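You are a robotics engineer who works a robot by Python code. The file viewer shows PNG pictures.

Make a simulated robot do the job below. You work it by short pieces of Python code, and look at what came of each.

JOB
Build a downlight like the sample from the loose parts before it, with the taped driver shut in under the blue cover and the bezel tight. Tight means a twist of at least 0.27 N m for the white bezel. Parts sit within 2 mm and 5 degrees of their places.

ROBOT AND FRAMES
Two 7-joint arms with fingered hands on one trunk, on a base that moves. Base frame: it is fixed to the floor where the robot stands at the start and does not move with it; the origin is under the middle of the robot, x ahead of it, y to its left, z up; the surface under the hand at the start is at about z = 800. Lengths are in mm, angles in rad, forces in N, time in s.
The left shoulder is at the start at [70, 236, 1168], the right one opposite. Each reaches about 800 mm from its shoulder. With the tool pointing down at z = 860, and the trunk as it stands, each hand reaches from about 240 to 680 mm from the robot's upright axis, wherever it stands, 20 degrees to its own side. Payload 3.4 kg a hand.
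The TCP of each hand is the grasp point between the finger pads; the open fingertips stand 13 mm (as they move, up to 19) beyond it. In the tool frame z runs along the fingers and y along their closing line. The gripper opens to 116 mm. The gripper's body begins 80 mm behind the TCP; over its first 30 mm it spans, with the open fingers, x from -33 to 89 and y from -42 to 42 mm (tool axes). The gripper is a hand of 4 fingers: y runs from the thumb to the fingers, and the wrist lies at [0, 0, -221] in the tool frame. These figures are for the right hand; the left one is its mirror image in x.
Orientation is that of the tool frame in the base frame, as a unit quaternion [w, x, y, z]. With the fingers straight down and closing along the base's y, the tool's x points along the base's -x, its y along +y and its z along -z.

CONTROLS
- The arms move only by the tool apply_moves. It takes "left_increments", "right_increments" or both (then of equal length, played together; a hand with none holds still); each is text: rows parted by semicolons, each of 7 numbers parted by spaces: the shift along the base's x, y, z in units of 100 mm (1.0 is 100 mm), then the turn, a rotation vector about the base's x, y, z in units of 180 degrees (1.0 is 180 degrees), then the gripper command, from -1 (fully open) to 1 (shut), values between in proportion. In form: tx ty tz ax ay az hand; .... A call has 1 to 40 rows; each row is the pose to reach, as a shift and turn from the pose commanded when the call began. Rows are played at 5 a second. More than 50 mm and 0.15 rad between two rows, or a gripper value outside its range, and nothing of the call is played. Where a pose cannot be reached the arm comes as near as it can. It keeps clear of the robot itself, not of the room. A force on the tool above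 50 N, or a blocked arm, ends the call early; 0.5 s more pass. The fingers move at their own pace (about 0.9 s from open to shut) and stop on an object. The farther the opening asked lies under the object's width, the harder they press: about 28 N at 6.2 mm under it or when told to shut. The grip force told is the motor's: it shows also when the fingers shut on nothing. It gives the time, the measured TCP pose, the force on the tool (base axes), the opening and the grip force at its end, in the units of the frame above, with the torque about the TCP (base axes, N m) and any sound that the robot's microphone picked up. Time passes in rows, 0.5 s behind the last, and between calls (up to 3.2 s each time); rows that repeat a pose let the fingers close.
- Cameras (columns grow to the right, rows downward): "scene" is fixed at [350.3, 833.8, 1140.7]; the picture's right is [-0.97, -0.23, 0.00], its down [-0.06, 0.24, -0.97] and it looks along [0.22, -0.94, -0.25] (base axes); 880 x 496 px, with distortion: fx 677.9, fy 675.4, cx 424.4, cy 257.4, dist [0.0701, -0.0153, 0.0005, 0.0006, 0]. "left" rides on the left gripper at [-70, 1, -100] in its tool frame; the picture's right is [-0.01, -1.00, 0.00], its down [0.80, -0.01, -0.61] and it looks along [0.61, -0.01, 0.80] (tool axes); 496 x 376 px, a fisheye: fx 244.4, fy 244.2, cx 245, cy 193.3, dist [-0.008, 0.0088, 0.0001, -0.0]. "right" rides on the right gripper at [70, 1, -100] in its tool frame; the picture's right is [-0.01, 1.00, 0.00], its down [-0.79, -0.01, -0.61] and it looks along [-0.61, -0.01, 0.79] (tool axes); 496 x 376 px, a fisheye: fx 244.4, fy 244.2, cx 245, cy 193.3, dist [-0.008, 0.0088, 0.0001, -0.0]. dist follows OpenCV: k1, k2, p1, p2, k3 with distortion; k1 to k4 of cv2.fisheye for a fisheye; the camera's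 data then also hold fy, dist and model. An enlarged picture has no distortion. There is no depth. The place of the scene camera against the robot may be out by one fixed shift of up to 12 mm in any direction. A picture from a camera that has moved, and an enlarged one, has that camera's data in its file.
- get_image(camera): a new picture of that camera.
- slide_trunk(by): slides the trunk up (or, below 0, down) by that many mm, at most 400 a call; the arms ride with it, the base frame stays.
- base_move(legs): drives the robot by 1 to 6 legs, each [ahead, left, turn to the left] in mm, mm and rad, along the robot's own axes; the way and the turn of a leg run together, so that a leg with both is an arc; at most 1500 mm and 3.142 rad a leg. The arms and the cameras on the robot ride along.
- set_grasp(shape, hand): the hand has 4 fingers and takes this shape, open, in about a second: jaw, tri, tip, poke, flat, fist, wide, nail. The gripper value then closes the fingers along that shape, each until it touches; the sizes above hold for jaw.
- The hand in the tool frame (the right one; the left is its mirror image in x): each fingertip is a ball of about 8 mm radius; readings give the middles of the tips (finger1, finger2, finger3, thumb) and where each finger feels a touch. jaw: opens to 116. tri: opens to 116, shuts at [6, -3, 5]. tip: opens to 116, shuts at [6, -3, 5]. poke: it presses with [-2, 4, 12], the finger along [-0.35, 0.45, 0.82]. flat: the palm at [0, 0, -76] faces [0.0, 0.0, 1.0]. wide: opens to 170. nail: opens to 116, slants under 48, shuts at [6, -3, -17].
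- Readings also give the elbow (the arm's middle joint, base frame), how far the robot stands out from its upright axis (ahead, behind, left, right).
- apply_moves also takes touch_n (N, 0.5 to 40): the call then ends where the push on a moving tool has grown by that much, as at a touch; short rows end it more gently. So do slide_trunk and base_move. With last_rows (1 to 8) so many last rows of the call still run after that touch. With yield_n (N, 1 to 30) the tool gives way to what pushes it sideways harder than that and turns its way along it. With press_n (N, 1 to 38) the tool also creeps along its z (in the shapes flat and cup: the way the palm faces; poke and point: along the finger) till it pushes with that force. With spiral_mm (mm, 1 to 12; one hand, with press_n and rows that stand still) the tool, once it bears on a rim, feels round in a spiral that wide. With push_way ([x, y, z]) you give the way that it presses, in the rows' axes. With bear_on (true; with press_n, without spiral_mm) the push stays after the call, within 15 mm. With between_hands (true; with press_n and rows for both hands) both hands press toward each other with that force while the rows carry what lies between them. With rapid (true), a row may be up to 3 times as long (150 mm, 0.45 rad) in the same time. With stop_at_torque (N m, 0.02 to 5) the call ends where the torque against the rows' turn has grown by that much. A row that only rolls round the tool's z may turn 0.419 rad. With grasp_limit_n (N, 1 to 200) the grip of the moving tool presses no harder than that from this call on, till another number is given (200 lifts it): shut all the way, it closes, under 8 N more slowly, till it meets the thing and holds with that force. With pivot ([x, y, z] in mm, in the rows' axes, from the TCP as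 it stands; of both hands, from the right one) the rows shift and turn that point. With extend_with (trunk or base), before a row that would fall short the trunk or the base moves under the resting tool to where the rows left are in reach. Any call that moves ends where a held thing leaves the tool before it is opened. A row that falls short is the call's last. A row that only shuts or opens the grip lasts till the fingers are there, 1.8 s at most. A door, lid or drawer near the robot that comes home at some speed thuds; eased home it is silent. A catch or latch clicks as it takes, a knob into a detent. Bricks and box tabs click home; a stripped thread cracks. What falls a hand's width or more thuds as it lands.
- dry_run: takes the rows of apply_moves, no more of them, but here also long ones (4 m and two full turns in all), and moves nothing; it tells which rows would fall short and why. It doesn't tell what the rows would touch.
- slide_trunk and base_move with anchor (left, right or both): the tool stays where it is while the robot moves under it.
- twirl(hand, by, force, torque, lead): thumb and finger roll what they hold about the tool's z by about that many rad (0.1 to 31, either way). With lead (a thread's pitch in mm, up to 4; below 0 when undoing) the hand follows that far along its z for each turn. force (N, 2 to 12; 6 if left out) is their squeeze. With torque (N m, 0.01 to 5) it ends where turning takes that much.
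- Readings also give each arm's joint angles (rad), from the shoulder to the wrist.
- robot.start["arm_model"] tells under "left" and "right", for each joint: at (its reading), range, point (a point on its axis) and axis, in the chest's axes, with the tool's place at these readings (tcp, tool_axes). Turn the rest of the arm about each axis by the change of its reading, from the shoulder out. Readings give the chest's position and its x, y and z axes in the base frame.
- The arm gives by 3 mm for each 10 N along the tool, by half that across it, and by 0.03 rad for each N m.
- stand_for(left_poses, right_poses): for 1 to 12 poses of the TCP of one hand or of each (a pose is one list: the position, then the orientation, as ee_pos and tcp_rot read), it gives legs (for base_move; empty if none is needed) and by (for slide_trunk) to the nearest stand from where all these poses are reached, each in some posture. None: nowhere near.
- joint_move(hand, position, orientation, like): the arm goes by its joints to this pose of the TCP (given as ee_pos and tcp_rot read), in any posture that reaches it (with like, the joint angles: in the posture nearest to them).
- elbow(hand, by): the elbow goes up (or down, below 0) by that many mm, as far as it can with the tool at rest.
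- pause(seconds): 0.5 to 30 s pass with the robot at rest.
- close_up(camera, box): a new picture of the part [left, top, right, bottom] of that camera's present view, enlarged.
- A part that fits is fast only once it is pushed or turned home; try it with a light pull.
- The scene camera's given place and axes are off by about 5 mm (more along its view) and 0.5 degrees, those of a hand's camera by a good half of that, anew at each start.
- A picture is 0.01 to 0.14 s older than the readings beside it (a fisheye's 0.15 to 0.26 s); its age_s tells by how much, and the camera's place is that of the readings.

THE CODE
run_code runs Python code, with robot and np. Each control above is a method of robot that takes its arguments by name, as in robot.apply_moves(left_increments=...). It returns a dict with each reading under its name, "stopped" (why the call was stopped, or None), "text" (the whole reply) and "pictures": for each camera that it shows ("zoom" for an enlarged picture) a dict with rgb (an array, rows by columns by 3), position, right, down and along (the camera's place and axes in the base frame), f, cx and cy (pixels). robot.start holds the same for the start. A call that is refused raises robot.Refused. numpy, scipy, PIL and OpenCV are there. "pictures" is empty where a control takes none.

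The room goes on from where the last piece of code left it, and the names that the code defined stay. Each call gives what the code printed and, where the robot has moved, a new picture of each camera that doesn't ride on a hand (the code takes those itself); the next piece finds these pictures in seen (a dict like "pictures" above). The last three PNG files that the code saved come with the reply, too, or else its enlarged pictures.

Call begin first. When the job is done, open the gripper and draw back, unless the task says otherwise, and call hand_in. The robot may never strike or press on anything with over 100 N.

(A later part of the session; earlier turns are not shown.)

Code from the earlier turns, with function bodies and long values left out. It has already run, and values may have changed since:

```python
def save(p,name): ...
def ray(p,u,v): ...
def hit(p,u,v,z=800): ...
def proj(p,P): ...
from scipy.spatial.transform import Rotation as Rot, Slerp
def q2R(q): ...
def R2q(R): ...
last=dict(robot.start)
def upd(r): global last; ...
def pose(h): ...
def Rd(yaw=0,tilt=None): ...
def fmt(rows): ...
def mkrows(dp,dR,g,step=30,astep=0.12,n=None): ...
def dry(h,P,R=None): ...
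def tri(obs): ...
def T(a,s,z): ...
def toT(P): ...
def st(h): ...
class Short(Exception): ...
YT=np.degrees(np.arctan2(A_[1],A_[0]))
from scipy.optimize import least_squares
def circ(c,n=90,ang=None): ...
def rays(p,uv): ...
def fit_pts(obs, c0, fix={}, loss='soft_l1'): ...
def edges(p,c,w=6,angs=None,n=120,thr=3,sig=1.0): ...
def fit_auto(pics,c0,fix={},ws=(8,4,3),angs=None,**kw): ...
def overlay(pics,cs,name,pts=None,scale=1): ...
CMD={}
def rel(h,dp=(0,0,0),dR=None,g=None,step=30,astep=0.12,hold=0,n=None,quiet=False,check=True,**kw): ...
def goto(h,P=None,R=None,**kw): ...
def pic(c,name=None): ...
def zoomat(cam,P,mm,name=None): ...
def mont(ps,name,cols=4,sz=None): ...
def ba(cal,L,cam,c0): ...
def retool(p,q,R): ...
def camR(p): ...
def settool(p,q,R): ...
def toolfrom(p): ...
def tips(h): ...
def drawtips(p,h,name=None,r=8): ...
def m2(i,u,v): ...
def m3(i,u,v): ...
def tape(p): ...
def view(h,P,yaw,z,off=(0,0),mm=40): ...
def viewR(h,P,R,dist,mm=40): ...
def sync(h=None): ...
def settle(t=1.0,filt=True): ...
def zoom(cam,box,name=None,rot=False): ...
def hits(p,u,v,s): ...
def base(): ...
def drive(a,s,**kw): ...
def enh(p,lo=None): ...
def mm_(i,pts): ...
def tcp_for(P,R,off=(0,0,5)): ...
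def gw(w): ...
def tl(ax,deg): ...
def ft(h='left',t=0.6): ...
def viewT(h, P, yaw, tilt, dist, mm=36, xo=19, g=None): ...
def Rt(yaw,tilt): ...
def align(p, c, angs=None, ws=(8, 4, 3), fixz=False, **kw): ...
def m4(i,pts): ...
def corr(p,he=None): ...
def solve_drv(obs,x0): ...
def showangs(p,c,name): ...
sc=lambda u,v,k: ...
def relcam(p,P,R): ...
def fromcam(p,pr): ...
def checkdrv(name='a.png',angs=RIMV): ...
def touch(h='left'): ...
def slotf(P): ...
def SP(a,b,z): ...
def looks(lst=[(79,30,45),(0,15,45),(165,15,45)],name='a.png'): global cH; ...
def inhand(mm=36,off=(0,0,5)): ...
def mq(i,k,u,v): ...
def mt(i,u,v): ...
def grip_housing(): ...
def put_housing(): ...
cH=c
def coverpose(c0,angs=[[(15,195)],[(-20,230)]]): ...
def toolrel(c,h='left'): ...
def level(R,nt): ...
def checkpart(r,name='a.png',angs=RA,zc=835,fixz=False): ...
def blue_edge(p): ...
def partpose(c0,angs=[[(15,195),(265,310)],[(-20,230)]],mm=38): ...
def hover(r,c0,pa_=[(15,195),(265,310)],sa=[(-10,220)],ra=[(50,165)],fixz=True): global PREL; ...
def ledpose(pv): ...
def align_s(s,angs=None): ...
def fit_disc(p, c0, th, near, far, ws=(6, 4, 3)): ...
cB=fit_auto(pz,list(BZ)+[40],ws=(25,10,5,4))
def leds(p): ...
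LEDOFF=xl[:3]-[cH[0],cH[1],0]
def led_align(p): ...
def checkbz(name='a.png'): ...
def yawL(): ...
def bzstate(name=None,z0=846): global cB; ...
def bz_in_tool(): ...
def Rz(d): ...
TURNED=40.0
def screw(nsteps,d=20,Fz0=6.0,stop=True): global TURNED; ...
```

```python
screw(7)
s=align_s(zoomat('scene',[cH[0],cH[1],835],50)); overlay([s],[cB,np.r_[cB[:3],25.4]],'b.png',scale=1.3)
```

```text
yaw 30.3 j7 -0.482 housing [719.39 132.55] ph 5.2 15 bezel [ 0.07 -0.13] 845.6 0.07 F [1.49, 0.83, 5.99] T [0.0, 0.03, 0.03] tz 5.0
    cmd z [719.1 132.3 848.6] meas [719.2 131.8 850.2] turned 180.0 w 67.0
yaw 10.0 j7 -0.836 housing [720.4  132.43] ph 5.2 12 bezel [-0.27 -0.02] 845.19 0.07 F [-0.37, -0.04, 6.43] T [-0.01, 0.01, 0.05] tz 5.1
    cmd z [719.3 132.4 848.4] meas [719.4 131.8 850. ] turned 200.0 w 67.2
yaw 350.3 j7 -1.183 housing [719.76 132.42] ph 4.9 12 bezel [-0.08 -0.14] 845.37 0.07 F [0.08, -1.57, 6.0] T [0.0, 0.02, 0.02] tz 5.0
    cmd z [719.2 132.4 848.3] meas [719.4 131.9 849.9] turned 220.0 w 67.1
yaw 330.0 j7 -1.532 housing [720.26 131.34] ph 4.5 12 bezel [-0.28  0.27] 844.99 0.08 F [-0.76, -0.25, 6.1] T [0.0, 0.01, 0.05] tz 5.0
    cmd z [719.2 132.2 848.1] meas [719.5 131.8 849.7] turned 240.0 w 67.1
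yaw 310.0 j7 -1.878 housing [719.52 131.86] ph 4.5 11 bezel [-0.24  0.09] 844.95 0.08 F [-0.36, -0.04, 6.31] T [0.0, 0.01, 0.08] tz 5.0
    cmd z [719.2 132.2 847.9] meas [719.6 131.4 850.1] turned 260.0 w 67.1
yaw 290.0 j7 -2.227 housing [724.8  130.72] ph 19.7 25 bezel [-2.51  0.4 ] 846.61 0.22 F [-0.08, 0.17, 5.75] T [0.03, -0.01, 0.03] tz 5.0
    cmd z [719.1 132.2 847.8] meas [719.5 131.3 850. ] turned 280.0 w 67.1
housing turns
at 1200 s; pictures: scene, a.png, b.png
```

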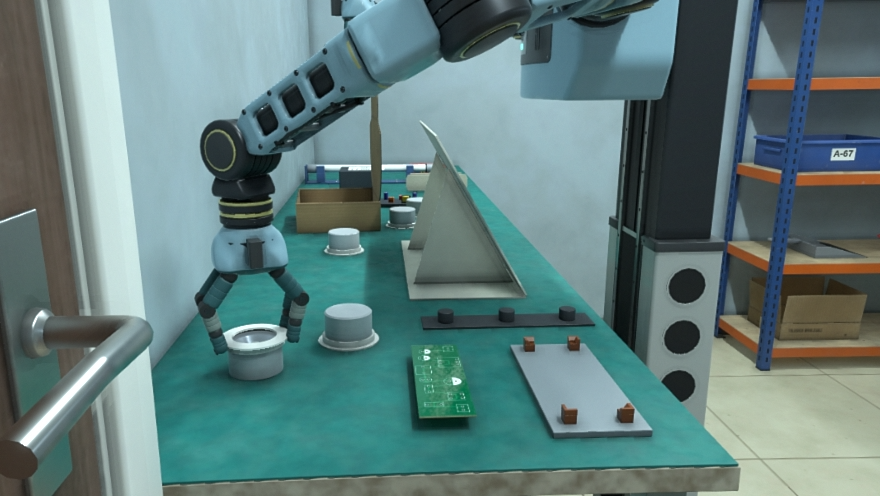

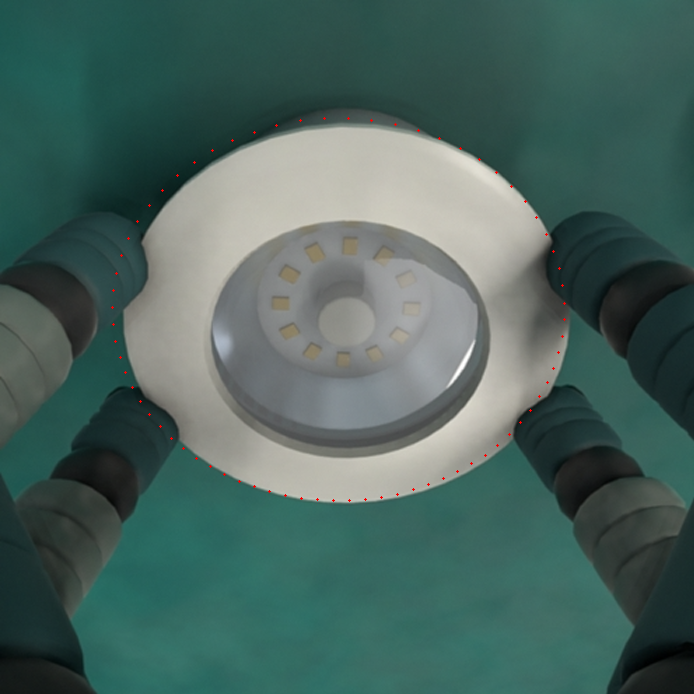

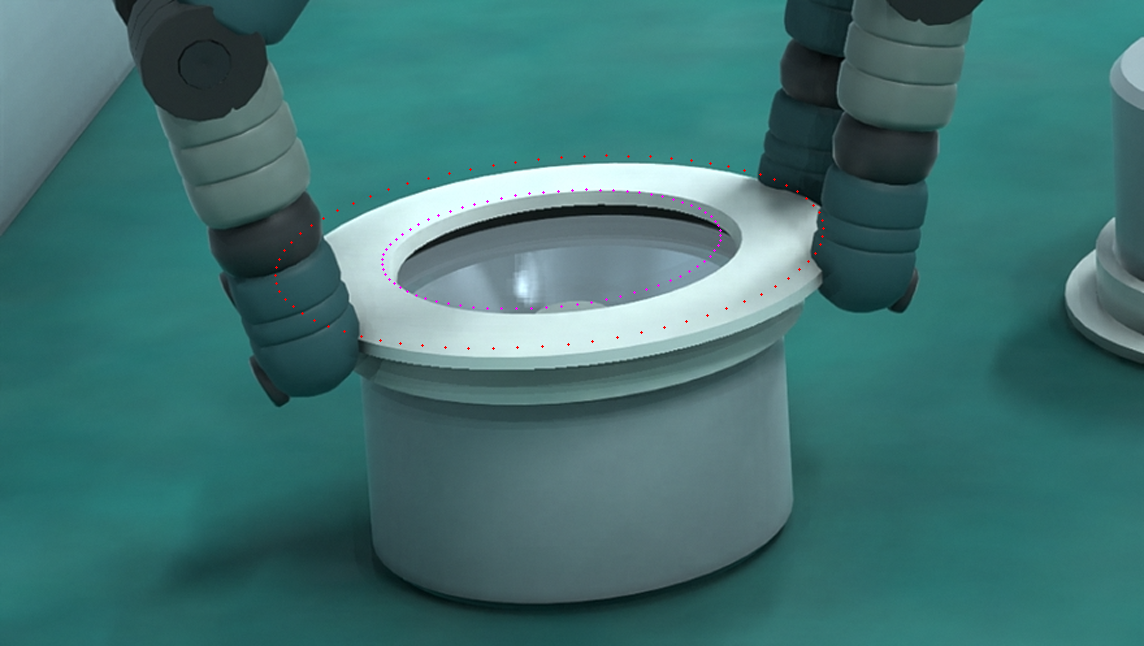

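```python
def led_phase(p,c):
    l=leds(p); best=None
    for dz in (-0.8,0,0.8):
      for ph_ in np.radians(np.arange(0,30,0.5)):
        uv=proj(p,circ([c[0]+LEDOFF[0],c[1]+LEDOFF[1],LEDOFF[2]+dz,13.54],ang=ph_+np.arange(12)*np.pi/6))
        d=np.linalg.norm(l[:,None]-uv[None],axis=2).min(0); sc=np.exp(-d**2/2/2.5**2).sum()
        if best is None or sc>best[0]: best=(sc,ph_,dz)
    def f(x):
        uv=proj(p,circ([x[0],x[1],LEDOFF[2],13.54],ang=x[2]+np.arange(12)*np.pi/6)); return uv
    x0=np.array([c[0]+LEDOFF[0],c[1]+LEDOFF[1],best[1]]); D=np.linalg.norm(l[:,None]-f(x0)[None],axis=2)
    j=np.where(D.min(0)<7)[0]; li=l[D.argmin(0)[j]]
    if len(j)<4: return np.array(c[:2]),best[1],len(j)
    s=least_squares(lambda x:(f(x)[j]-li).ravel(),x0,loss='soft_l1')
    return s.x[:2]-LEDOFF[:2],s.x[2],len(j)
def bzstate(name=None,z0=846):
    global cB
    p=zoomat('left',[cH[0],cH[1],846],56)
    yw=yawL(); d=yw-(YT+180)
    an=[(155+d,240+d),(335+d,60+d)]
    c=np.array([cH[0],cH[1],z0,41.1])
    for w in (14,6,3): c,e2=fit_pts([(p,edges(p,c,w,an))],c,{3:41.1})
    cB=c
    h,phs,n=led_phase(p,c)
    print('yaw',round((yw-YT)%360,1),'j7',last['left_joint angles'][6],'housing',h.round(2),'ph',round(np.degrees(phs)%30,1),n,'bezel',(c[:2]-h).round(2),c[2].round(2),round(e2,2),'F',last.get('left_mean force'),'T',last['left_wrist_torque'],'tz',np.mean(np.array(last['left_touch'])[:,2]).round(1) if touch() else None)
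    if name: overlay([p],[c,np.r_[h+LEDOFF[:2],LEDOFF[2],13.54]],name,scale=1.4)
    return p,h,phs
bzstate(z0=845)
def regrip(zb,yaw=210,gl=12):
    rel('left',(0,0,1.8),n=1,quiet=True)
    rel('left',(0,0,0),g=gw(72),n=1,hold=1,quiet=True)
    rel('left',(0,0,0),g=gw(92),n=1,hold=2,quiet=True)
    settle(0.6); bzstate(z0=zb)
    d=(yaw-((yawL()-YT+110)%360-110))
    while d>1:
        s_=min(d,150); rel('left',(0,0,0),Rz(s_),astep=0.14,quiet=True); d-=s_
    goto('left',[719.3,132.1,zb+6.3],Rd(YT+yaw),quiet=True); settle(1.0)
    bzstate('a.png',z0=zb); st('left')
regrip(844.8)
```

```text
yaw 290.0 j7 -2.227 housing [720.15 131.61] ph 4.2 11 bezel [ 0.18 -0.37] 846.05 0.05 F [-0.08, 0.17, 5.75] T [0.03, -0.01, 0.03] tz 5.0
yaw 290.0 j7 -2.227 housing [719.49 131.22] ph 4.0 12 bezel [ 0.19 -0.41] 846.08 0.05 F [0.02, 0.21, 0.1] T [-0.01, -0.01, 0.04] tz None
yaw 209.8 j7 2.669 housing [719.74 131.78] ph 4.1 12 bezel [-0.14 -0.12] 845.53 0.06 F [0.24, 0.0, 0.06] T [0.01, -0.03, 0.0] tz None
left pos [719.  130.5 850.9] z [ 0.006  0.002 -1.   ] y [ 0.727 -0.686  0.002] F [-0.5, -0.2, -0.6] T [0.01, -0.03, 0.0] w 93.2 gf 0.1 stop None
at 1213 s; pictures: scene, a.png
```

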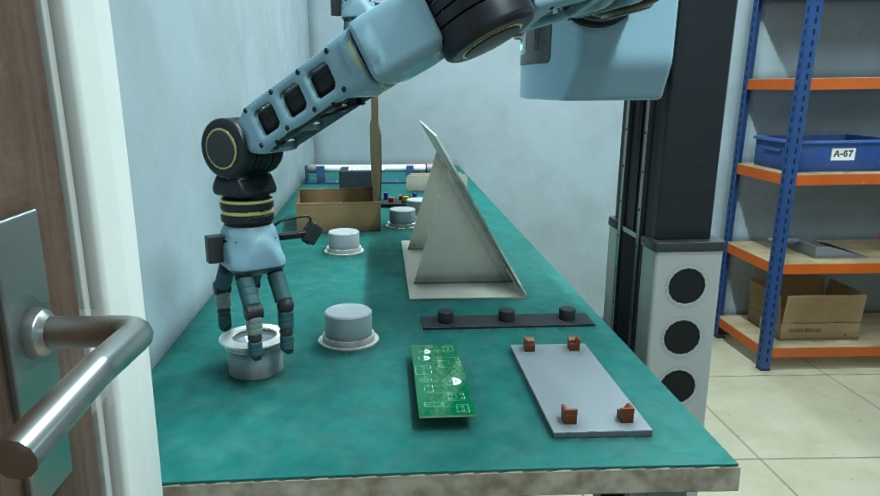

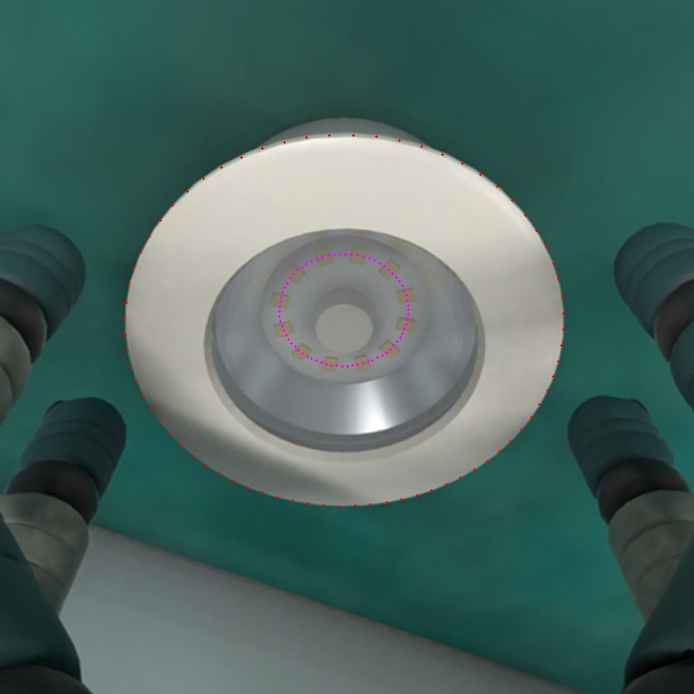

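```python
def bz_scene(z0,name='b.png'):
    s=align_s(zoomat('scene',[719.4,132.1,835],50))
    c=np.array([719.4,132.1,z0,25.4])
    # far edge of the flange top + whole outer rim, robust
    c=np.array([719.4,132.1,z0,41.1]); o=np.degrees(np.arctan2(*(c[:2]-s['position'][:2])[::-1]))
    vd=(c[:2]-s['position'][:2]); vd/=np.linalg.norm(vd)
    for w in (8,4,3):
        pts=edges(s,c,w,[(o-100,o+100)])
        def f(x):
            cc=np.r_[np.array([719.4,132.1])+x[0]*np.array([-vd[1],vd[0]]),x[1],41.1]
            uv=proj(s,circ(cc,1440)); return np.linalg.norm(np.array(pts)[:,None]-uv[None],axis=2).min(1)
        r=least_squares(f,[0.01,c[2]],loss='cauchy',f_scale=0.7,diff_step=None,x_scale=1,method='trf',jac='3-point')
        c=np.r_[np.array([719.4,132.1])+r.x[0]*np.array([-vd[1],vd[0]]),r.x[1],41.1]
    print('scene bezel',c.round(2),len(pts),np.median(r.fun).round(2))
    overlay([s],[c,np.r_[c[:3],25.4],np.r_[c[:2],801.3,32.1]],name,scale=1.3); return c
cs_=bz_scene(845)
```

```text
scene bezel [719.25 132.02 845.87  41.1 ] 47 0.41
at 1213 s; pictures: b.png
```

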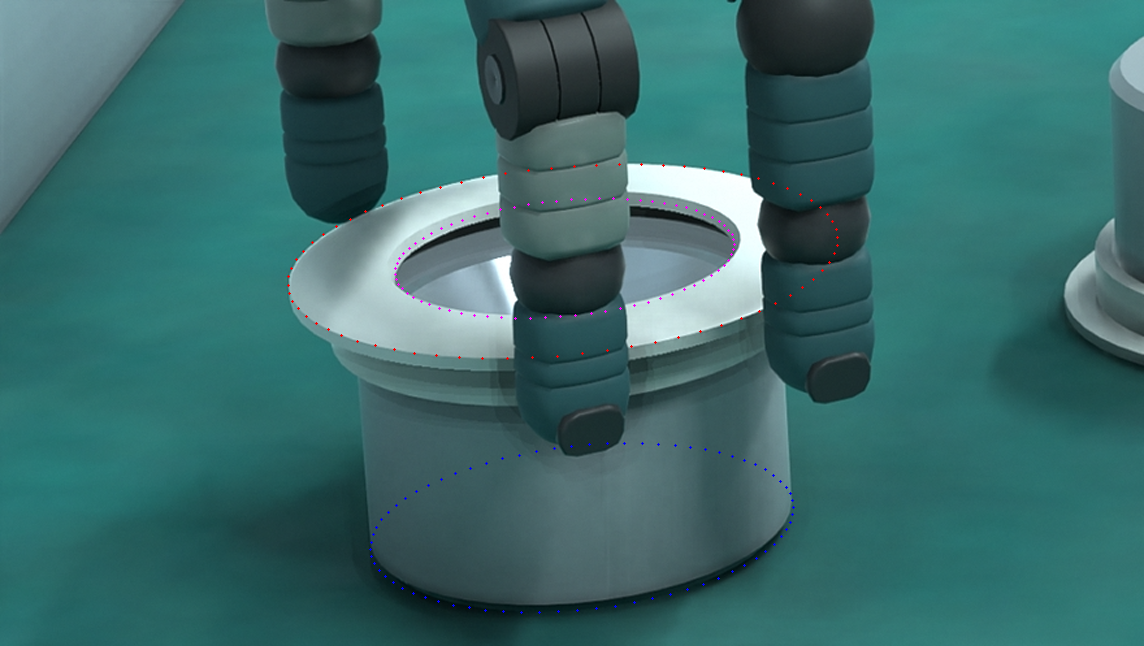

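```python
def gripb(zb,gl=12,Fz=5):
    goto('left',[719.3,132.1,zb+6.5],g=gw(76),n=1,hold=1,quiet=True)
    rel('left',(0,0,0),g=gw(55),n=1,hold=4,grasp_limit_n=gl,quiet=True)
    F,Tq=ft('left',0.7)
    for i in range(8):
        if F[2]>Fz: break
        rel('left',(0,0,-0.7),n=1,quiet=True); F,Tq=ft('left',0.7)
    print('gripped',CMD['left'][0].round(1),pose('left')[0].round(1),F,last['left_gripper_width'],np.mean(np.array(last['left_touch'])[:,2]).round(1))
def screw(nsteps,d=20,Fz0=6.0,stop=True):
    global TURNED
    F=np.array(last['left_mean force']); ph0=np.degrees(bzstate(z0=cB[2])[2])%30
    for i in range(nsteps):
        if last['left_joint angles'][6]-np.radians(d)<-2.7: print('j7 end'); break
        dz=float(np.clip(-1.6*d/360+(F[2]-Fz0)*0.25,-0.9,0.5))
        dxy=np.clip(F[:2]*0.1,-0.3,0.3)
        r=rel('left',(dxy[0],dxy[1],dz),Rz(-d),astep=0.09,quiet=True)
        snd=[l for l in r['text'].split('\n') if 'sound' in l or 'hear' in l]
        if snd: print(snd)
        if r['stopped']: print(r['stopped']); break
        F,Tq=ft('left',0.8); p,h,ph=bzstate('a.png',z0=cB[2]); TURNED+=d
        print('    cmd z',CMD['left'][0].round(1),'meas',pose('left')[0].round(1),'turned',TURNED,'w',last['left_gripper_width'])
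        ph=np.degrees(ph)%30
        if stop and abs((ph-ph0+15)%30-15)>3: print('housing turns'); return 'turns'
        ph0=ph
        if Tq[2]>0.2: print('torque'); return 'torque'
gripb(845.8)
screw(8,37)
cs_=bz_scene(844.5)
```

```text
gripped [720.4 131.2 857.5] [720.4 131.1 857.3] [ 0.6   1.   11.38] 54.7 11.3
yaw 209.9 j7 2.665 housing [719.78 130.84] ph 3.5 12 bezel [-0.33 -0.23] 845.86 0.05 F [0.6, 1.0, 11.38] T [-0.04, 0.03, 0.01] tz 11.3
yaw 173.1 j7 2.026 housing [719.38 131.39] ph 3.3 12 bezel [-0.41 -0.01] 845.66 0.04 F [1.77, -1.01, 10.07] T [-0.04, -0.02, 0.04] tz 11.4
    cmd z [720.5 131.3 858. ] meas [720.  131.  857.2] turned 317.0 w 55.0
yaw 136.1 j7 1.379 housing [719.87 131.3 ] ph 3.0 12 bezel [-0.69  0.37] 846.06 0.07 F [-0.55, -0.93, 8.77] T [0.05, -0.01, 0.0] tz 11.6
    cmd z [720.6 131.2 858.5] meas [720.2 131.4 858. ] turned 354.0 w 55.0
yaw 99.3 j7 0.728 housing [719.92 130.94] ph 2.5 12 bezel [-0.52  0.89] 846.32 0.05 F [0.19, -2.57, 7.04] T [0.01, 0.02, 0.03] tz 11.4
    cmd z [720.6 131.1 859. ] meas [720.1 131.7 857.6] turned 391.0 w 55.1
yaw 62.1 j7 0.082 housing [720.33 130.89] ph 2.2 12 bezel [0.04 0.99] 846.22 0.06 F [-0.76, -0.71, 6.64] T [0.0, -0.08, 0.02] tz 12.0
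    cmd z [720.6 130.8 859.1] meas [718.4 131.7 857.9] turned 428.0 w 55.0
yaw 25.3 j7 -0.564 housing [718.81 131.77] ph 1.8 10 bezel [0.12 0.08] 844.29 0.07 F [-0.68, -0.32, 6.89] T [0.03, 0.03, 0.02] tz 12.2
    cmd z [720.5 130.8 859.1] meas [718.8 131.8 857.2] turned 465.0 w 55.1
yaw 348.3 j7 -1.203 housing [719.09 131.79] ph 1.4 12 bezel [0.17 0.02] 844.29 0.05 F [-1.19, 0.85, 6.04] T [0.01, 0.0, 0.05] tz 11.9
    cmd z [720.5 130.7 859.1] meas [718.9 131.9 856.8] turned 502.0 w 55.1
yaw 311.1 j7 -1.852 housing [719.73 132.17] ph 1.0 11 bezel [-0.22  0.14] 843.6 0.05 F [-0.17, 1.04, 6.19] T [0.06, 0.02, 0.02] tz 12.3
    cmd z [720.3 130.8 859. ] meas [719.  132.5 856.2] turned 539.0 w 55.1
yaw 274.1 j7 -2.492 housing [720.89 131.92] ph 0.6 12 bezel [-0.02 -0.26] 844.08 0.05 F [-0.3, 1.66, 6.69] T [0.0, 0.0, 0.02] tz 12.0
    cmd z [720.3 130.9 858.9] meas [719.4 132.5 856.1] turned 576.0 w 55.1
scene bezel [719.45 132.13 844.08  41.1 ] 40 0.48
at 1240 s; pictures: scene, a.png, b.png
```

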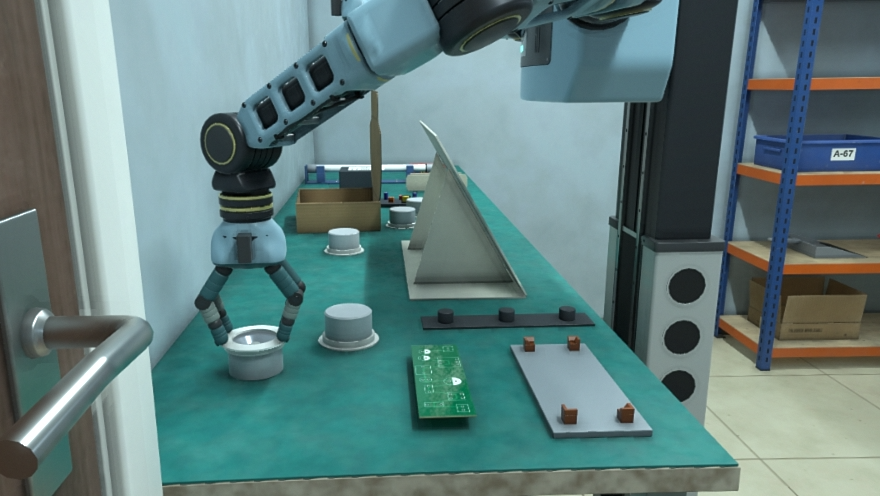

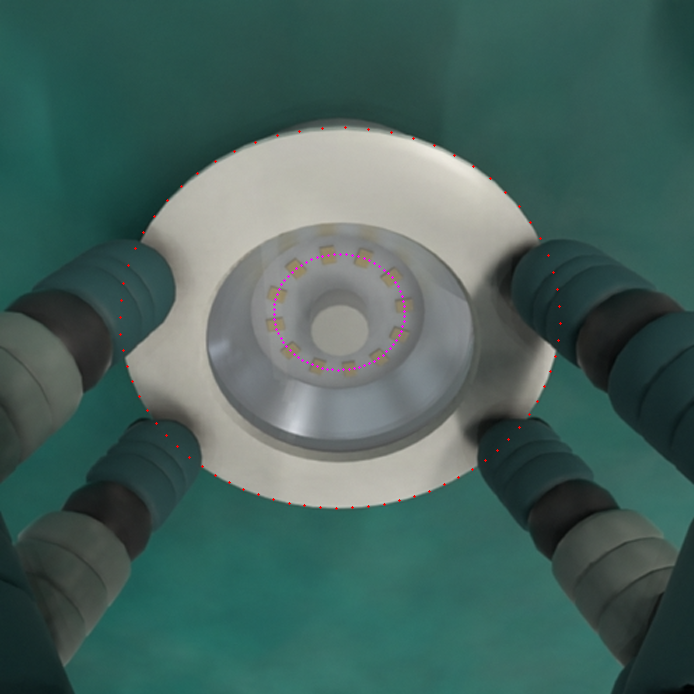

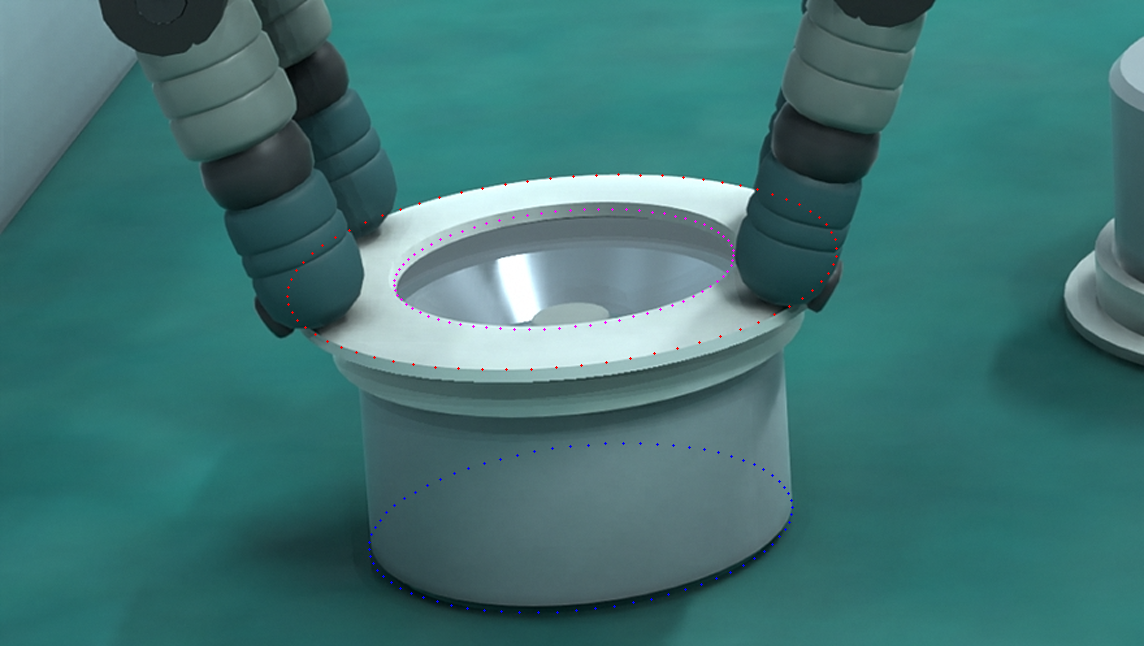

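```python
def wind_top(zb,yaw=210,Fz=6):
    rel('left',(0,0,8),step=4,quiet=True); settle(0.5)
    d=(yaw-((yawL()-YT+110)%360-110))
    while d>1:
        s_=min(d,150); rel('left',(0,0,0),Rz(s_),astep=0.14,quiet=True); d-=s_
    sync('left')
    goto('left',[719.4,132.1,zb+16.5],Rd(YT+yaw),quiet=True); settle(1.0); bzstate(z0=zb)
    F,Tq=ft('left',0.6)
    for i in range(12):
        if F[2]>Fz-1: break
        rel('left',(0,0,-0.8),n=1,quiet=True); F,Tq=ft('left',0.6)
    print('on top',CMD['left'][0].round(1),pose('left')[0].round(1),F,last['left_gripper_width'],touch())
wind_top(844.1)
res=screw(14,20)
cs_=bz_scene(843)
```

```text
yaw 209.9 j7 2.665 housing [719.23 131.03] ph 0.7 12 bezel [-0.23 -0.1 ] 843.98 0.05 F [0.0, -0.11, -0.03] T [0.0, 0.0, 0.04] tz None
on top [719.7 133.1 853.9] [720.7 132.7 855.9] [-0.75  0.7   5.67] 55.5 [[-17.3, 36.3, 12.3], [18.4, 35.0, 12.4], [18.2, -34.4, 12.4], [-16.9, -36.9, 12.1]]
yaw 209.9 j7 2.66 housing [719.66 131.17] ph 0.7 12 bezel [-0.25 -0.18] 844.12 0.05 F [-0.75, 0.7, 5.67] T [0.03, 0.04, -0.08] tz 12.3
yaw 190.3 j7 2.316 housing [720.92 131.67] ph 0.4 12 bezel [-0.85 -0.34] 845.08 0.03 F [0.09, -0.95, 6.96] T [0.0, 0.02, 0.04] tz 12.0
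    cmd z [719.6 133.2 853.7] meas [720.2 132.5 855.7] turned 596.0 w 55.0
yaw 170.1 j7 1.967 housing [720.54 130.56] ph 0.3 12 bezel [-0.36  0.04] 843.9 0.05 F [0.73, -1.04, 6.17] T [-0.04, -0.04, 0.04] tz 12.2
    cmd z [719.6 133.1 853.9] meas [721.1 130.8 855.5] turned 616.0 w 55.0
yaw 150.2 j7 1.614 housing [717.85 132.78] ph 29.8 12 bezel [ 0.66 -0.11] 841.88 0.06 F [-0.25, -0.7, 5.65] T [-0.05, 0.05, 0.03] tz 12.3
    cmd z [719.7 133.  853.8] meas [720.7 130.3 855.3] turned 636.0 w 55.6
yaw 130.1 j7 1.262 housing [720.98 131.81] ph 29.3 12 bezel [-0.59  0.4 ] 844.26 0.05 F [-0.33, -1.21, 5.97] T [-0.02, -0.02, -0.04] tz 12.3
    cmd z [719.7 132.9 853.7] meas [720.7 130.4 855.6] turned 656.0 w 54.8
yaw 110.2 j7 0.918 housing [719.24 131.77] ph 29.1 12 bezel [-0.5  0.6] 844.27 0.05 F [-0.57, -0.55, 3.87] T [-0.02, 0.06, -0.01] tz 12.6
    cmd z [719.6 132.8 853.6] meas [719.4 131.9 854.8] turned 676.0 w 55.1
yaw 90.1 j7 0.567 housing [718.99 133.88] ph 28.7 12 bezel [ 0.2  -0.87] 841.11 0.05 F [-0.91, -0.76, 5.82] T [-0.04, 0.0, 0.02] tz 12.5
    cmd z [719.6 132.7 852.9] meas [719.5 132.  854.3] turned 696.0 w 55.1
yaw 70.3 j7 0.22 housing [719.47 131.69] ph 26.5 12 bezel [-0.04  0.77] 844.18 0.04 F [-1.05, 0.81, 5.36] T [-0.03, 0.05, 0.02] tz 12.1
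    cmd z [719.5 132.6 852.8] meas [720.1 132.3 855.7] turned 716.0 w 55.7
yaw 50.1 j7 -0.124 housing [721.09 132.57] ph 22.8 12 bezel [0.22 0.14] 843.35 0.05 F [0.35, 0.48, 5.64] T [-0.07, -0.08, 0.1] tz 12.1
    cmd z [719.4 132.7 852.6] meas [720.2 132.5 856. ] turned 736.0 w 55.1
housing turns
scene bezel [720.54 132.71 843.09  41.1 ] 39 0.55
at 1279 s; pictures: scene, a.png, b.png
```

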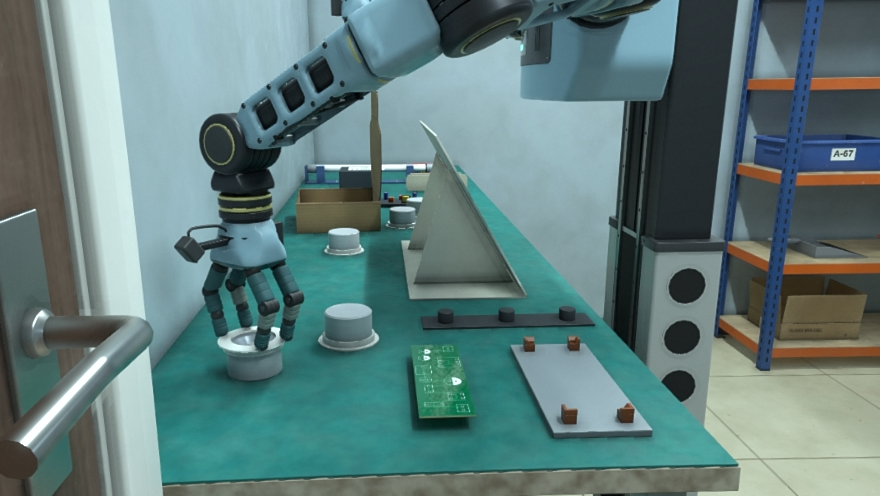

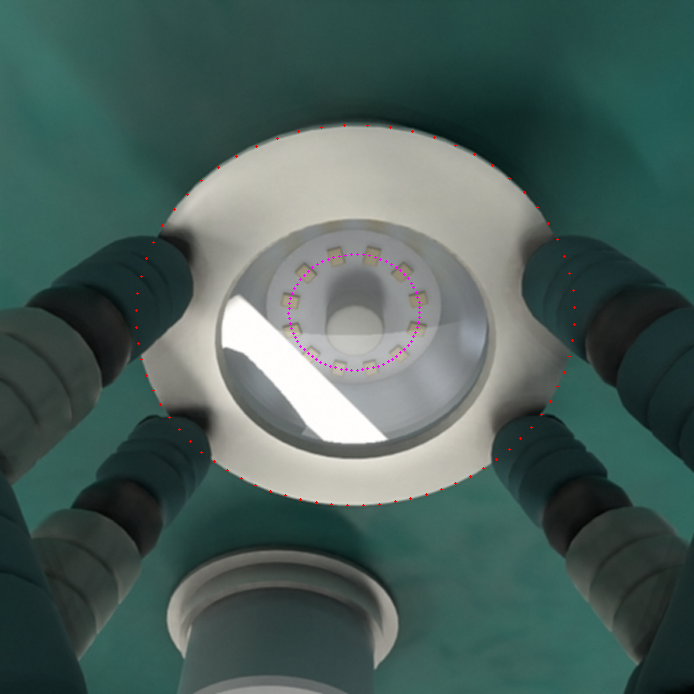

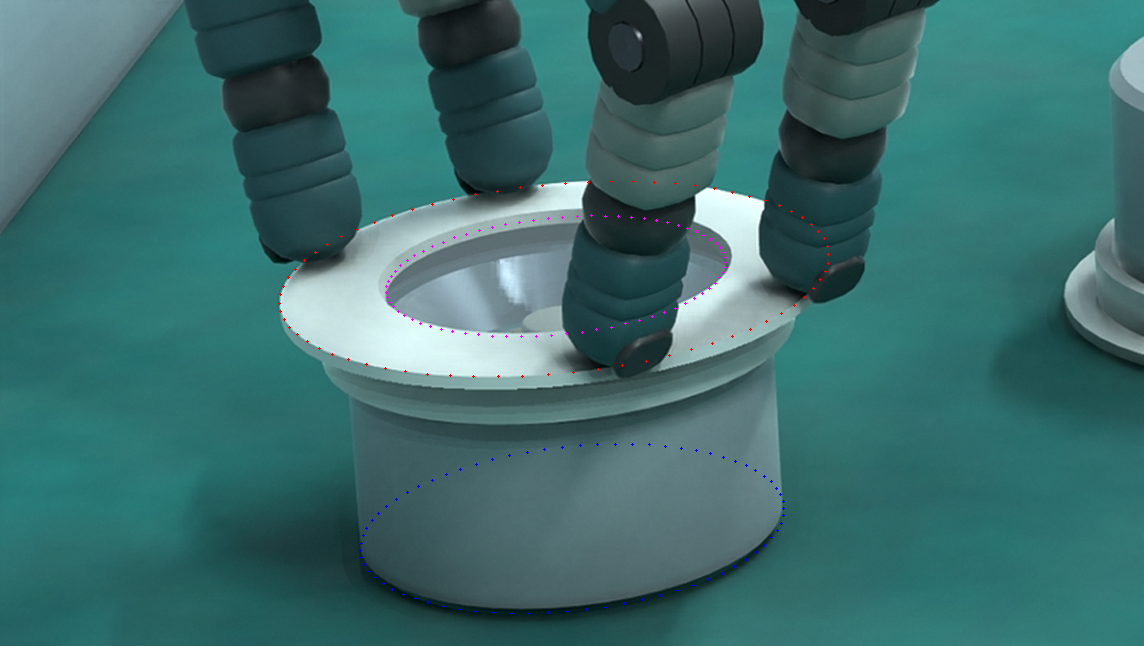

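```python
def tq(h='left',n=4):
    Fs=[];Ts=[]
    for i in range(n):
        F,Tq=ft(h,0.5); Fs.append(F); Ts.append(Tq)
    return np.mean(Fs,0),np.mean(Ts,0),np.array(Ts)[:,2]
def press_to(Fz):
    F,Tq=ft('left',0.6)
    for i in range(10):
        if abs(F[2]-Fz)<1.2: break
        rel('left',(0,0,float(np.clip((F[2]-Fz)*0.3,-1.2,1.2))),n=1,quiet=True); F,Tq=ft('left',0.6)
    print('press',F,CMD['left'][0].round(1),pose('left')[0].round(1),last['left_gripper_width'],touch())
press_to(14)
cH[:2]=[720.5,132.6]
bzstate(z0=843)
for i in range(4):
    r=rel('left',(0,0,-0.05),Rz(-10),astep=0.06,quiet=True); t0=last['left_wrist_torque'][2]
    snd=[l for l in r['text'].split('\n') if 'sound' in l or 'hear' in l]
    F,Tm,Tz=tq(); print('step',i,snd,'end',t0,'F',F.round(1),'T',Tm.round(3),Tz)
    bzstate('a.png',z0=843)
    if Tm[2]>0.22: break
```

```text
press [-0.37  1.31 14.87] [720.3 131.7 853.9] [720.4 131.6 855. ] 54.6 [[-19.7, 35.8, 12.7], [18.5, 37.4, 12.5], [18.6, -36.1, 11.8], [-18.2, -35.7, 11.3]]
yaw 50.1 j7 -0.131 housing [720.59 133.26] ph 22.9 12 bezel [ 0.1  -0.21] 842.63 0.05 F [-0.37, 1.31, 14.87] T [0.04, 0.06, -0.01] tz 12.1
step 0 [] end 0.21 F [ 0.1  0.9 15.3] T [ 0.088 -0.005  0.1  ] [0.17 0.08 0.09 0.06]
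yaw 40.4 j7 -0.3 housing [720.97 133.27] ph 22.0 8 bezel [ 0.03 -0.33] 842.21 0.03 F [-0.53, 1.04, 15.29] T [0.08, -0.03, 0.06] tz 11.7
step 1 [] end 0.28 F [-1.3  0.7 13.8] T [0.032 0.008 0.16 ] [0.22 0.19 0.1  0.13]
yaw 30.3 j7 -0.478 housing [721.36 133.59] ph 18.3 9 bezel [ 0.05 -0.29] 842.2 0.05 F [-2.06, 0.88, 14.95] T [0.09, -0.01, 0.13] tz 12.0
step 2 [] end 0.33 F [-2.3  1.  15.3] T [ 0.017 -0.108  0.155] [0.3  0.15 0.12 0.05]
yaw 20.1 j7 -0.653 housing [723.33 133.73] ph 12.6 10 bezel [0.29 0.02] 842.89 0.01 F [-2.52, 1.72, 15.25] T [0.01, -0.16, 0.05] tz 11.7
step 3 [] end 0.34 F [ 1.5  1.2 15.3] T [ 0.047 -0.105  0.202] [0.25 0.22 0.2  0.14]
yaw 10.5 j7 -0.829 housing [723.88 133.06] ph 4.3 12 bezel [ 0.08 -0.07] 842.49 0.06 F [1.86, 0.73, 15.5] T [0.02, -0.11, 0.14] tz 12.1
at 1297 s; pictures: scene, a.png
```

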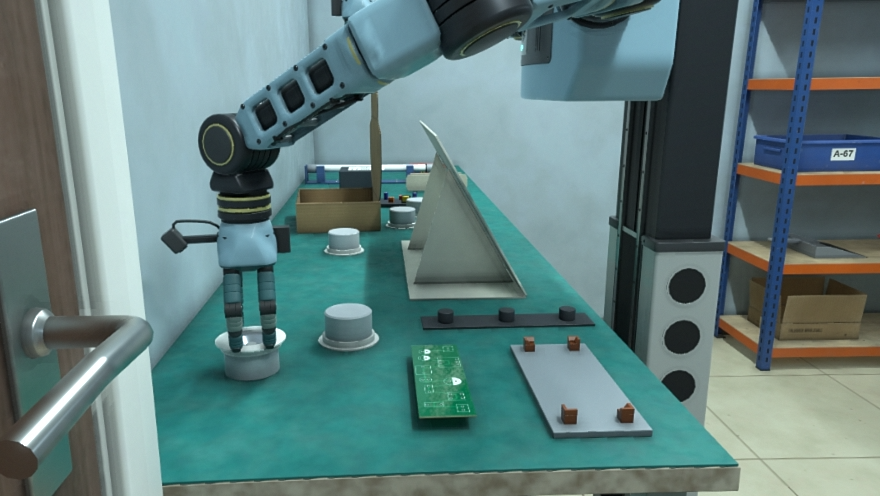

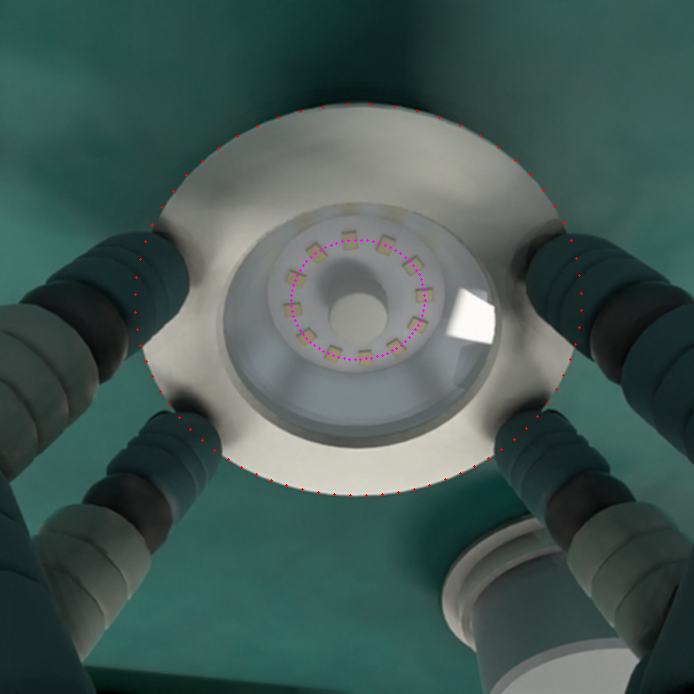

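```python
rel('left',(0,0,12),step=3,quiet=True); settle(0.6); sync('left')
rel('left',(0,0,0),g=gw(50),n=1,hold=2,quiet=True)
cH[:2]=cB[:2]
# wind back to a yaw where the LED ring shows without glare
d=200-((yawL()-YT+110)%360-110)
while d>1:
    s_=min(d,150); rel('left',(0,0,0),Rz(s_),astep=0.14,quiet=True); d-=s_
goto('left',[cB[0],cB[1],860],Rd(YT+200),quiet=True); settle(1.0)
cs=[]
for i in range(3):
    bzstate('a.png',z0=842.5); P,R=pose('left'); cs.append(cB[:3]-P); print(R.inv().apply(cB[:3]-P).round(2))
    settle(0.5)
st('left')
s=align_s(zoomat('scene',[cB[0],cB[1],835],50)); overlay([s],[np.r_[cB[:2],842.6,41.1],np.r_[cB[:2],801.3,32.1]],'b.png',scale=1.3)
```

```text
yaw 199.8 j7 2.466 housing [724.36 135.92] ph 17.6 12 bezel [ 0.06 -0.15] 843.42 0.05 F [-0.09, 0.09, 0.07] T [0.01, 0.02, 0.03] tz None
[ 0.3  -1.67 17.48]
yaw 199.8 j7 2.466 housing [724.34 135.94] ph 17.6 12 bezel [ 0.09 -0.15] 843.37 0.05 F [-0.06, 0.07, 0.32] T [-0.01, 0.04, 0.03] tz None
[ 0.4  -1.62 17.53]
yaw 199.8 j7 2.466 housing [724.33 135.94] ph 17.6 12 bezel [ 0.09 -0.15] 843.36 0.05 F [0.29, 0.22, -0.65] T [0.01, -0.01, 0.02] tz None
[ 0.39 -1.62 17.54]
left pos [725.1 134.3 860.9] z [-0.001 -0.003 -1.   ] y [ 0.596 -0.803  0.001] F [-0.5, 0.0, -0.2] T [0.02, -0.03, -0.01] w 50.4 gf 0.0 stop None
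at 1310 s; pictures: scene, a.png, b.png
```

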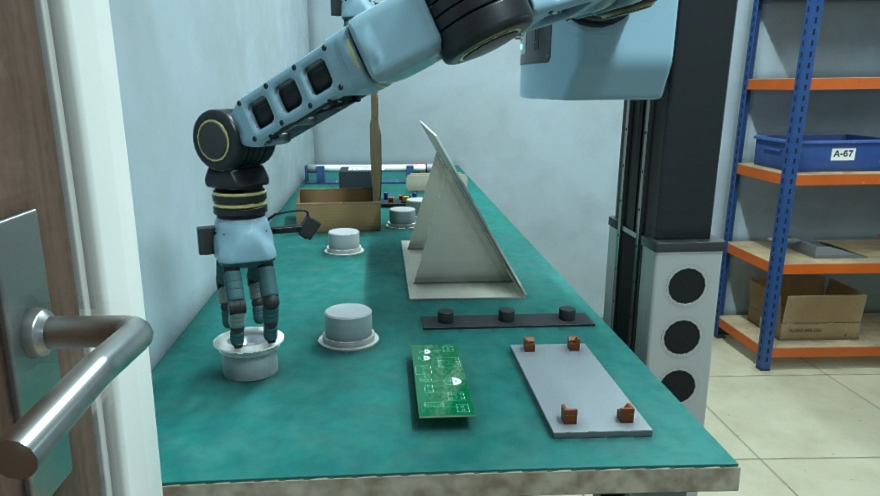

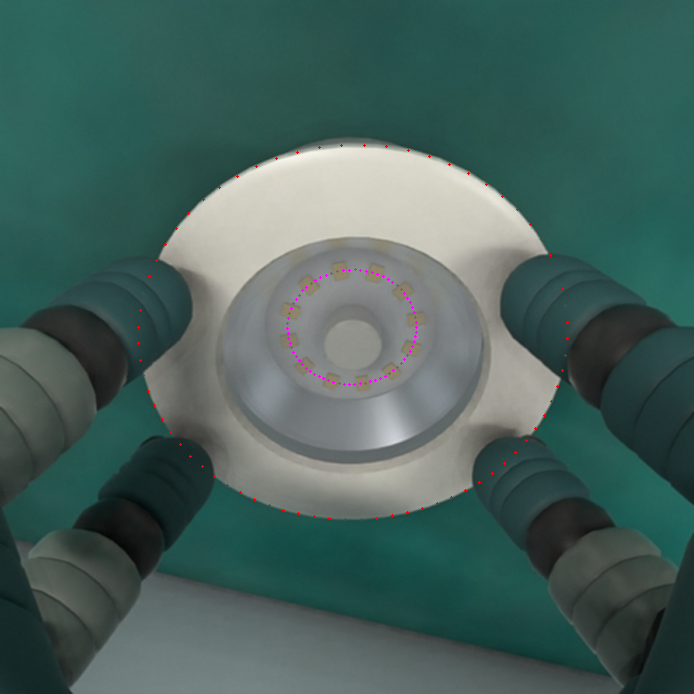

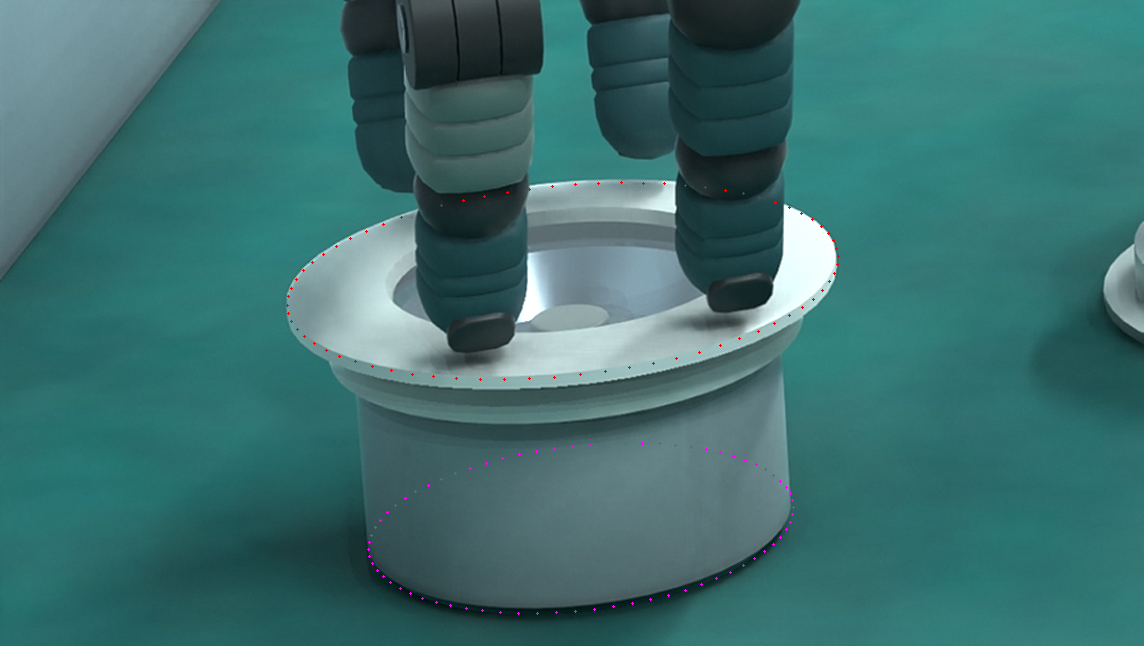

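```python
P,R=pose('left'); d=R.apply([0.05,-1.63,0]); d[2]=0
rel('left',d+np.array([0,0,-2]),n=2,quiet=True); settle(0.8); cH[:2]=cB[:2]
bzstate(z0=842.6); P,R=pose('left'); print(R.inv().apply(cB[:3]-P).round(2))
F,Tq=ft('left',0.6); zc=0
for i in range(20):
    if F[2]>21: break
    rel('left',(0,0,-1.0),n=1,quiet=True); F,Tq=ft('left',0.6); zc-=1
    print(zc,F,pose('left')[0].round(1),last['left_gripper_width'])
st('left'); bzstate('a.png',z0=842.6); P,R=pose('left'); print(R.inv().apply(cB[:3]-P).round(2))
```

```text
yaw 199.8 j7 2.464 housing [724.64 136.14] ph 17.4 12 bezel [ 0.   -0.19] 843.55 0.07 F [-0.22, -0.3, 0.05] T [0.01, 0.02, 0.01] tz None
[ 1.26 -0.91 14.85]
-1 [ 0.01 -0.22  1.18] [722.7 136.3 858.5] 50.1
-2 [-0.38  0.29  3.62] [723.  135.9 858.3] 50.0
-3 [-0.54  0.29  5.87] [723.8 135.  857.8] 49.6
-4 [-0.01  0.39  5.59] [723.9 135.  857.7] 50.7
-5 [-1.   -0.19  8.32] [724.  135.  857.6] 49.9
-6 [ 0.61  0.37 10.57] [724.9 133.6 857.3] 50.0
-7 [ 0.51  0.93 12.83] [724.8 133.4 857.3] 49.9
-8 [ 0.1   1.33 15.1 ] [724.8 133.4 857.4] 49.6
-9 [ 0.16  0.84 17.05] [724.9 133.3 857.2] 49.9
-10 [-0.35  1.73 19.54] [724.9 133.2 857.2] 49.8
-11 [-0.12  1.22 21.83] [724.8 133.3 857.2] 49.9
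left pos [724.8 133.3 857.2] z [-0.001  0.002 -1.   ] y [ 0.598 -0.802 -0.002] F [-0.5, 1.9, 22.0] T [-0.04, 0.07, -0.01] w 49.9 gf 0.2 stop None
   ! left_touch: [[-13.6, 36.3, 13.1], [14.0, 36.2, 12.8], [17.9, -35.8, 13.1], [-17.4, -36.1, 13.1]]
yaw 199.9 j7 2.457 housing [723.76 135.68] ph 17.5 12 bezel [0.4  0.11] 842.56 0.07 F [-0.12, 1.22, 21.83] T [-0.04, 0.07, -0.01] tz 13.0
[ 0.97 -2.35 14.64]
at 1325 s; pictures: scene, a.png
```

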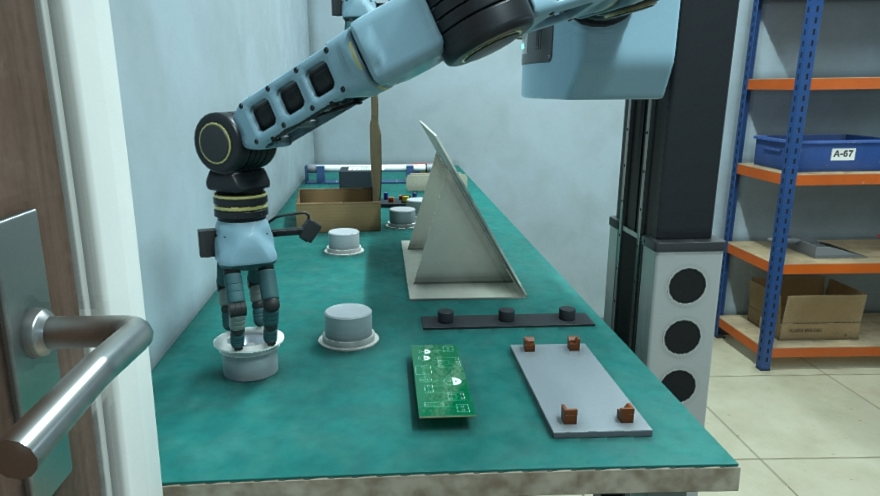

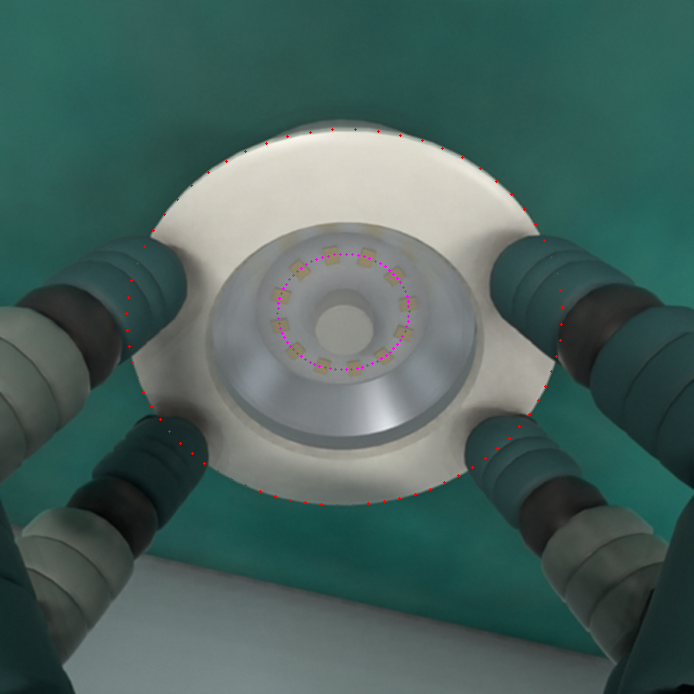

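```python
LOG=[]
def tstep(d=6):
    r=rel('left',(0,0,0),Rz(-d),n=2,quiet=True,check=False); t0=np.array(last['left_wrist_torque']); f0=last['left_wrist_force']
    snd=[l for l in r['text'].split('\n') if 'sound' in l or 'hear' in l or 'crack' in l]
    F,T1=ft('left',0.5)
    print('step',d,snd,r['stopped'],'end T',t0,'F',f0,'then',T1[2])
    p,h,ph=bzstate('a.png',z0=842.6); LOG.append((yawL(),np.degrees(ph)%30,t0[2],T1[2]))
    return t0[2],T1[2]
for i in range(4):
    a,b=tstep(6)
    if a>0.43: break
st('left')
```

```text
step 6 [] None end T [0.06 0.08 0.39] F [0.3, 0.6, 21.8] then 0.23
Traceback (most recent call last):
  File "code126", line 10, in <module>
    a,b=tstep(6)
        ~~~~~^^^
  File "code126", line 7, in tstep
    p,h,ph=bzstate('a.png',z0=842.6); LOG.append((yawL(),np.degrees(ph)%30,t0[2],T1[2]))
           ~~~~~~~^^^^^^^^^^^^^^^^^^
  File "code119", line 24, in bzstate
    print('yaw',round((yw-YT)%360,1),'j7',last['left_joint angles'][6],'housing',h.round(2),'ph',round(np.degrees(phs)%30,1),n,'bezel',(c[:2]-h).round(2),c[2].round(2),round(e2,2),'F',last.get('left_mean force'),'T',last['left_wrist_torque'],'tz',np.mean(np.array(last['left_touch'])[:,2]).round(1) if touch() else None)
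                                                                                                                                                                                                                                                               ~~~~~~~~^^^^^^^^^^^^^^^^^^^^
ValueError: setting an array element with a sequence. The requested array has an inhomogeneous shape after 1 dimensions. The detected shape was (4,) + inhomogeneous part.
at 1326 s; pictures: scene, 2312_zoom.png
```

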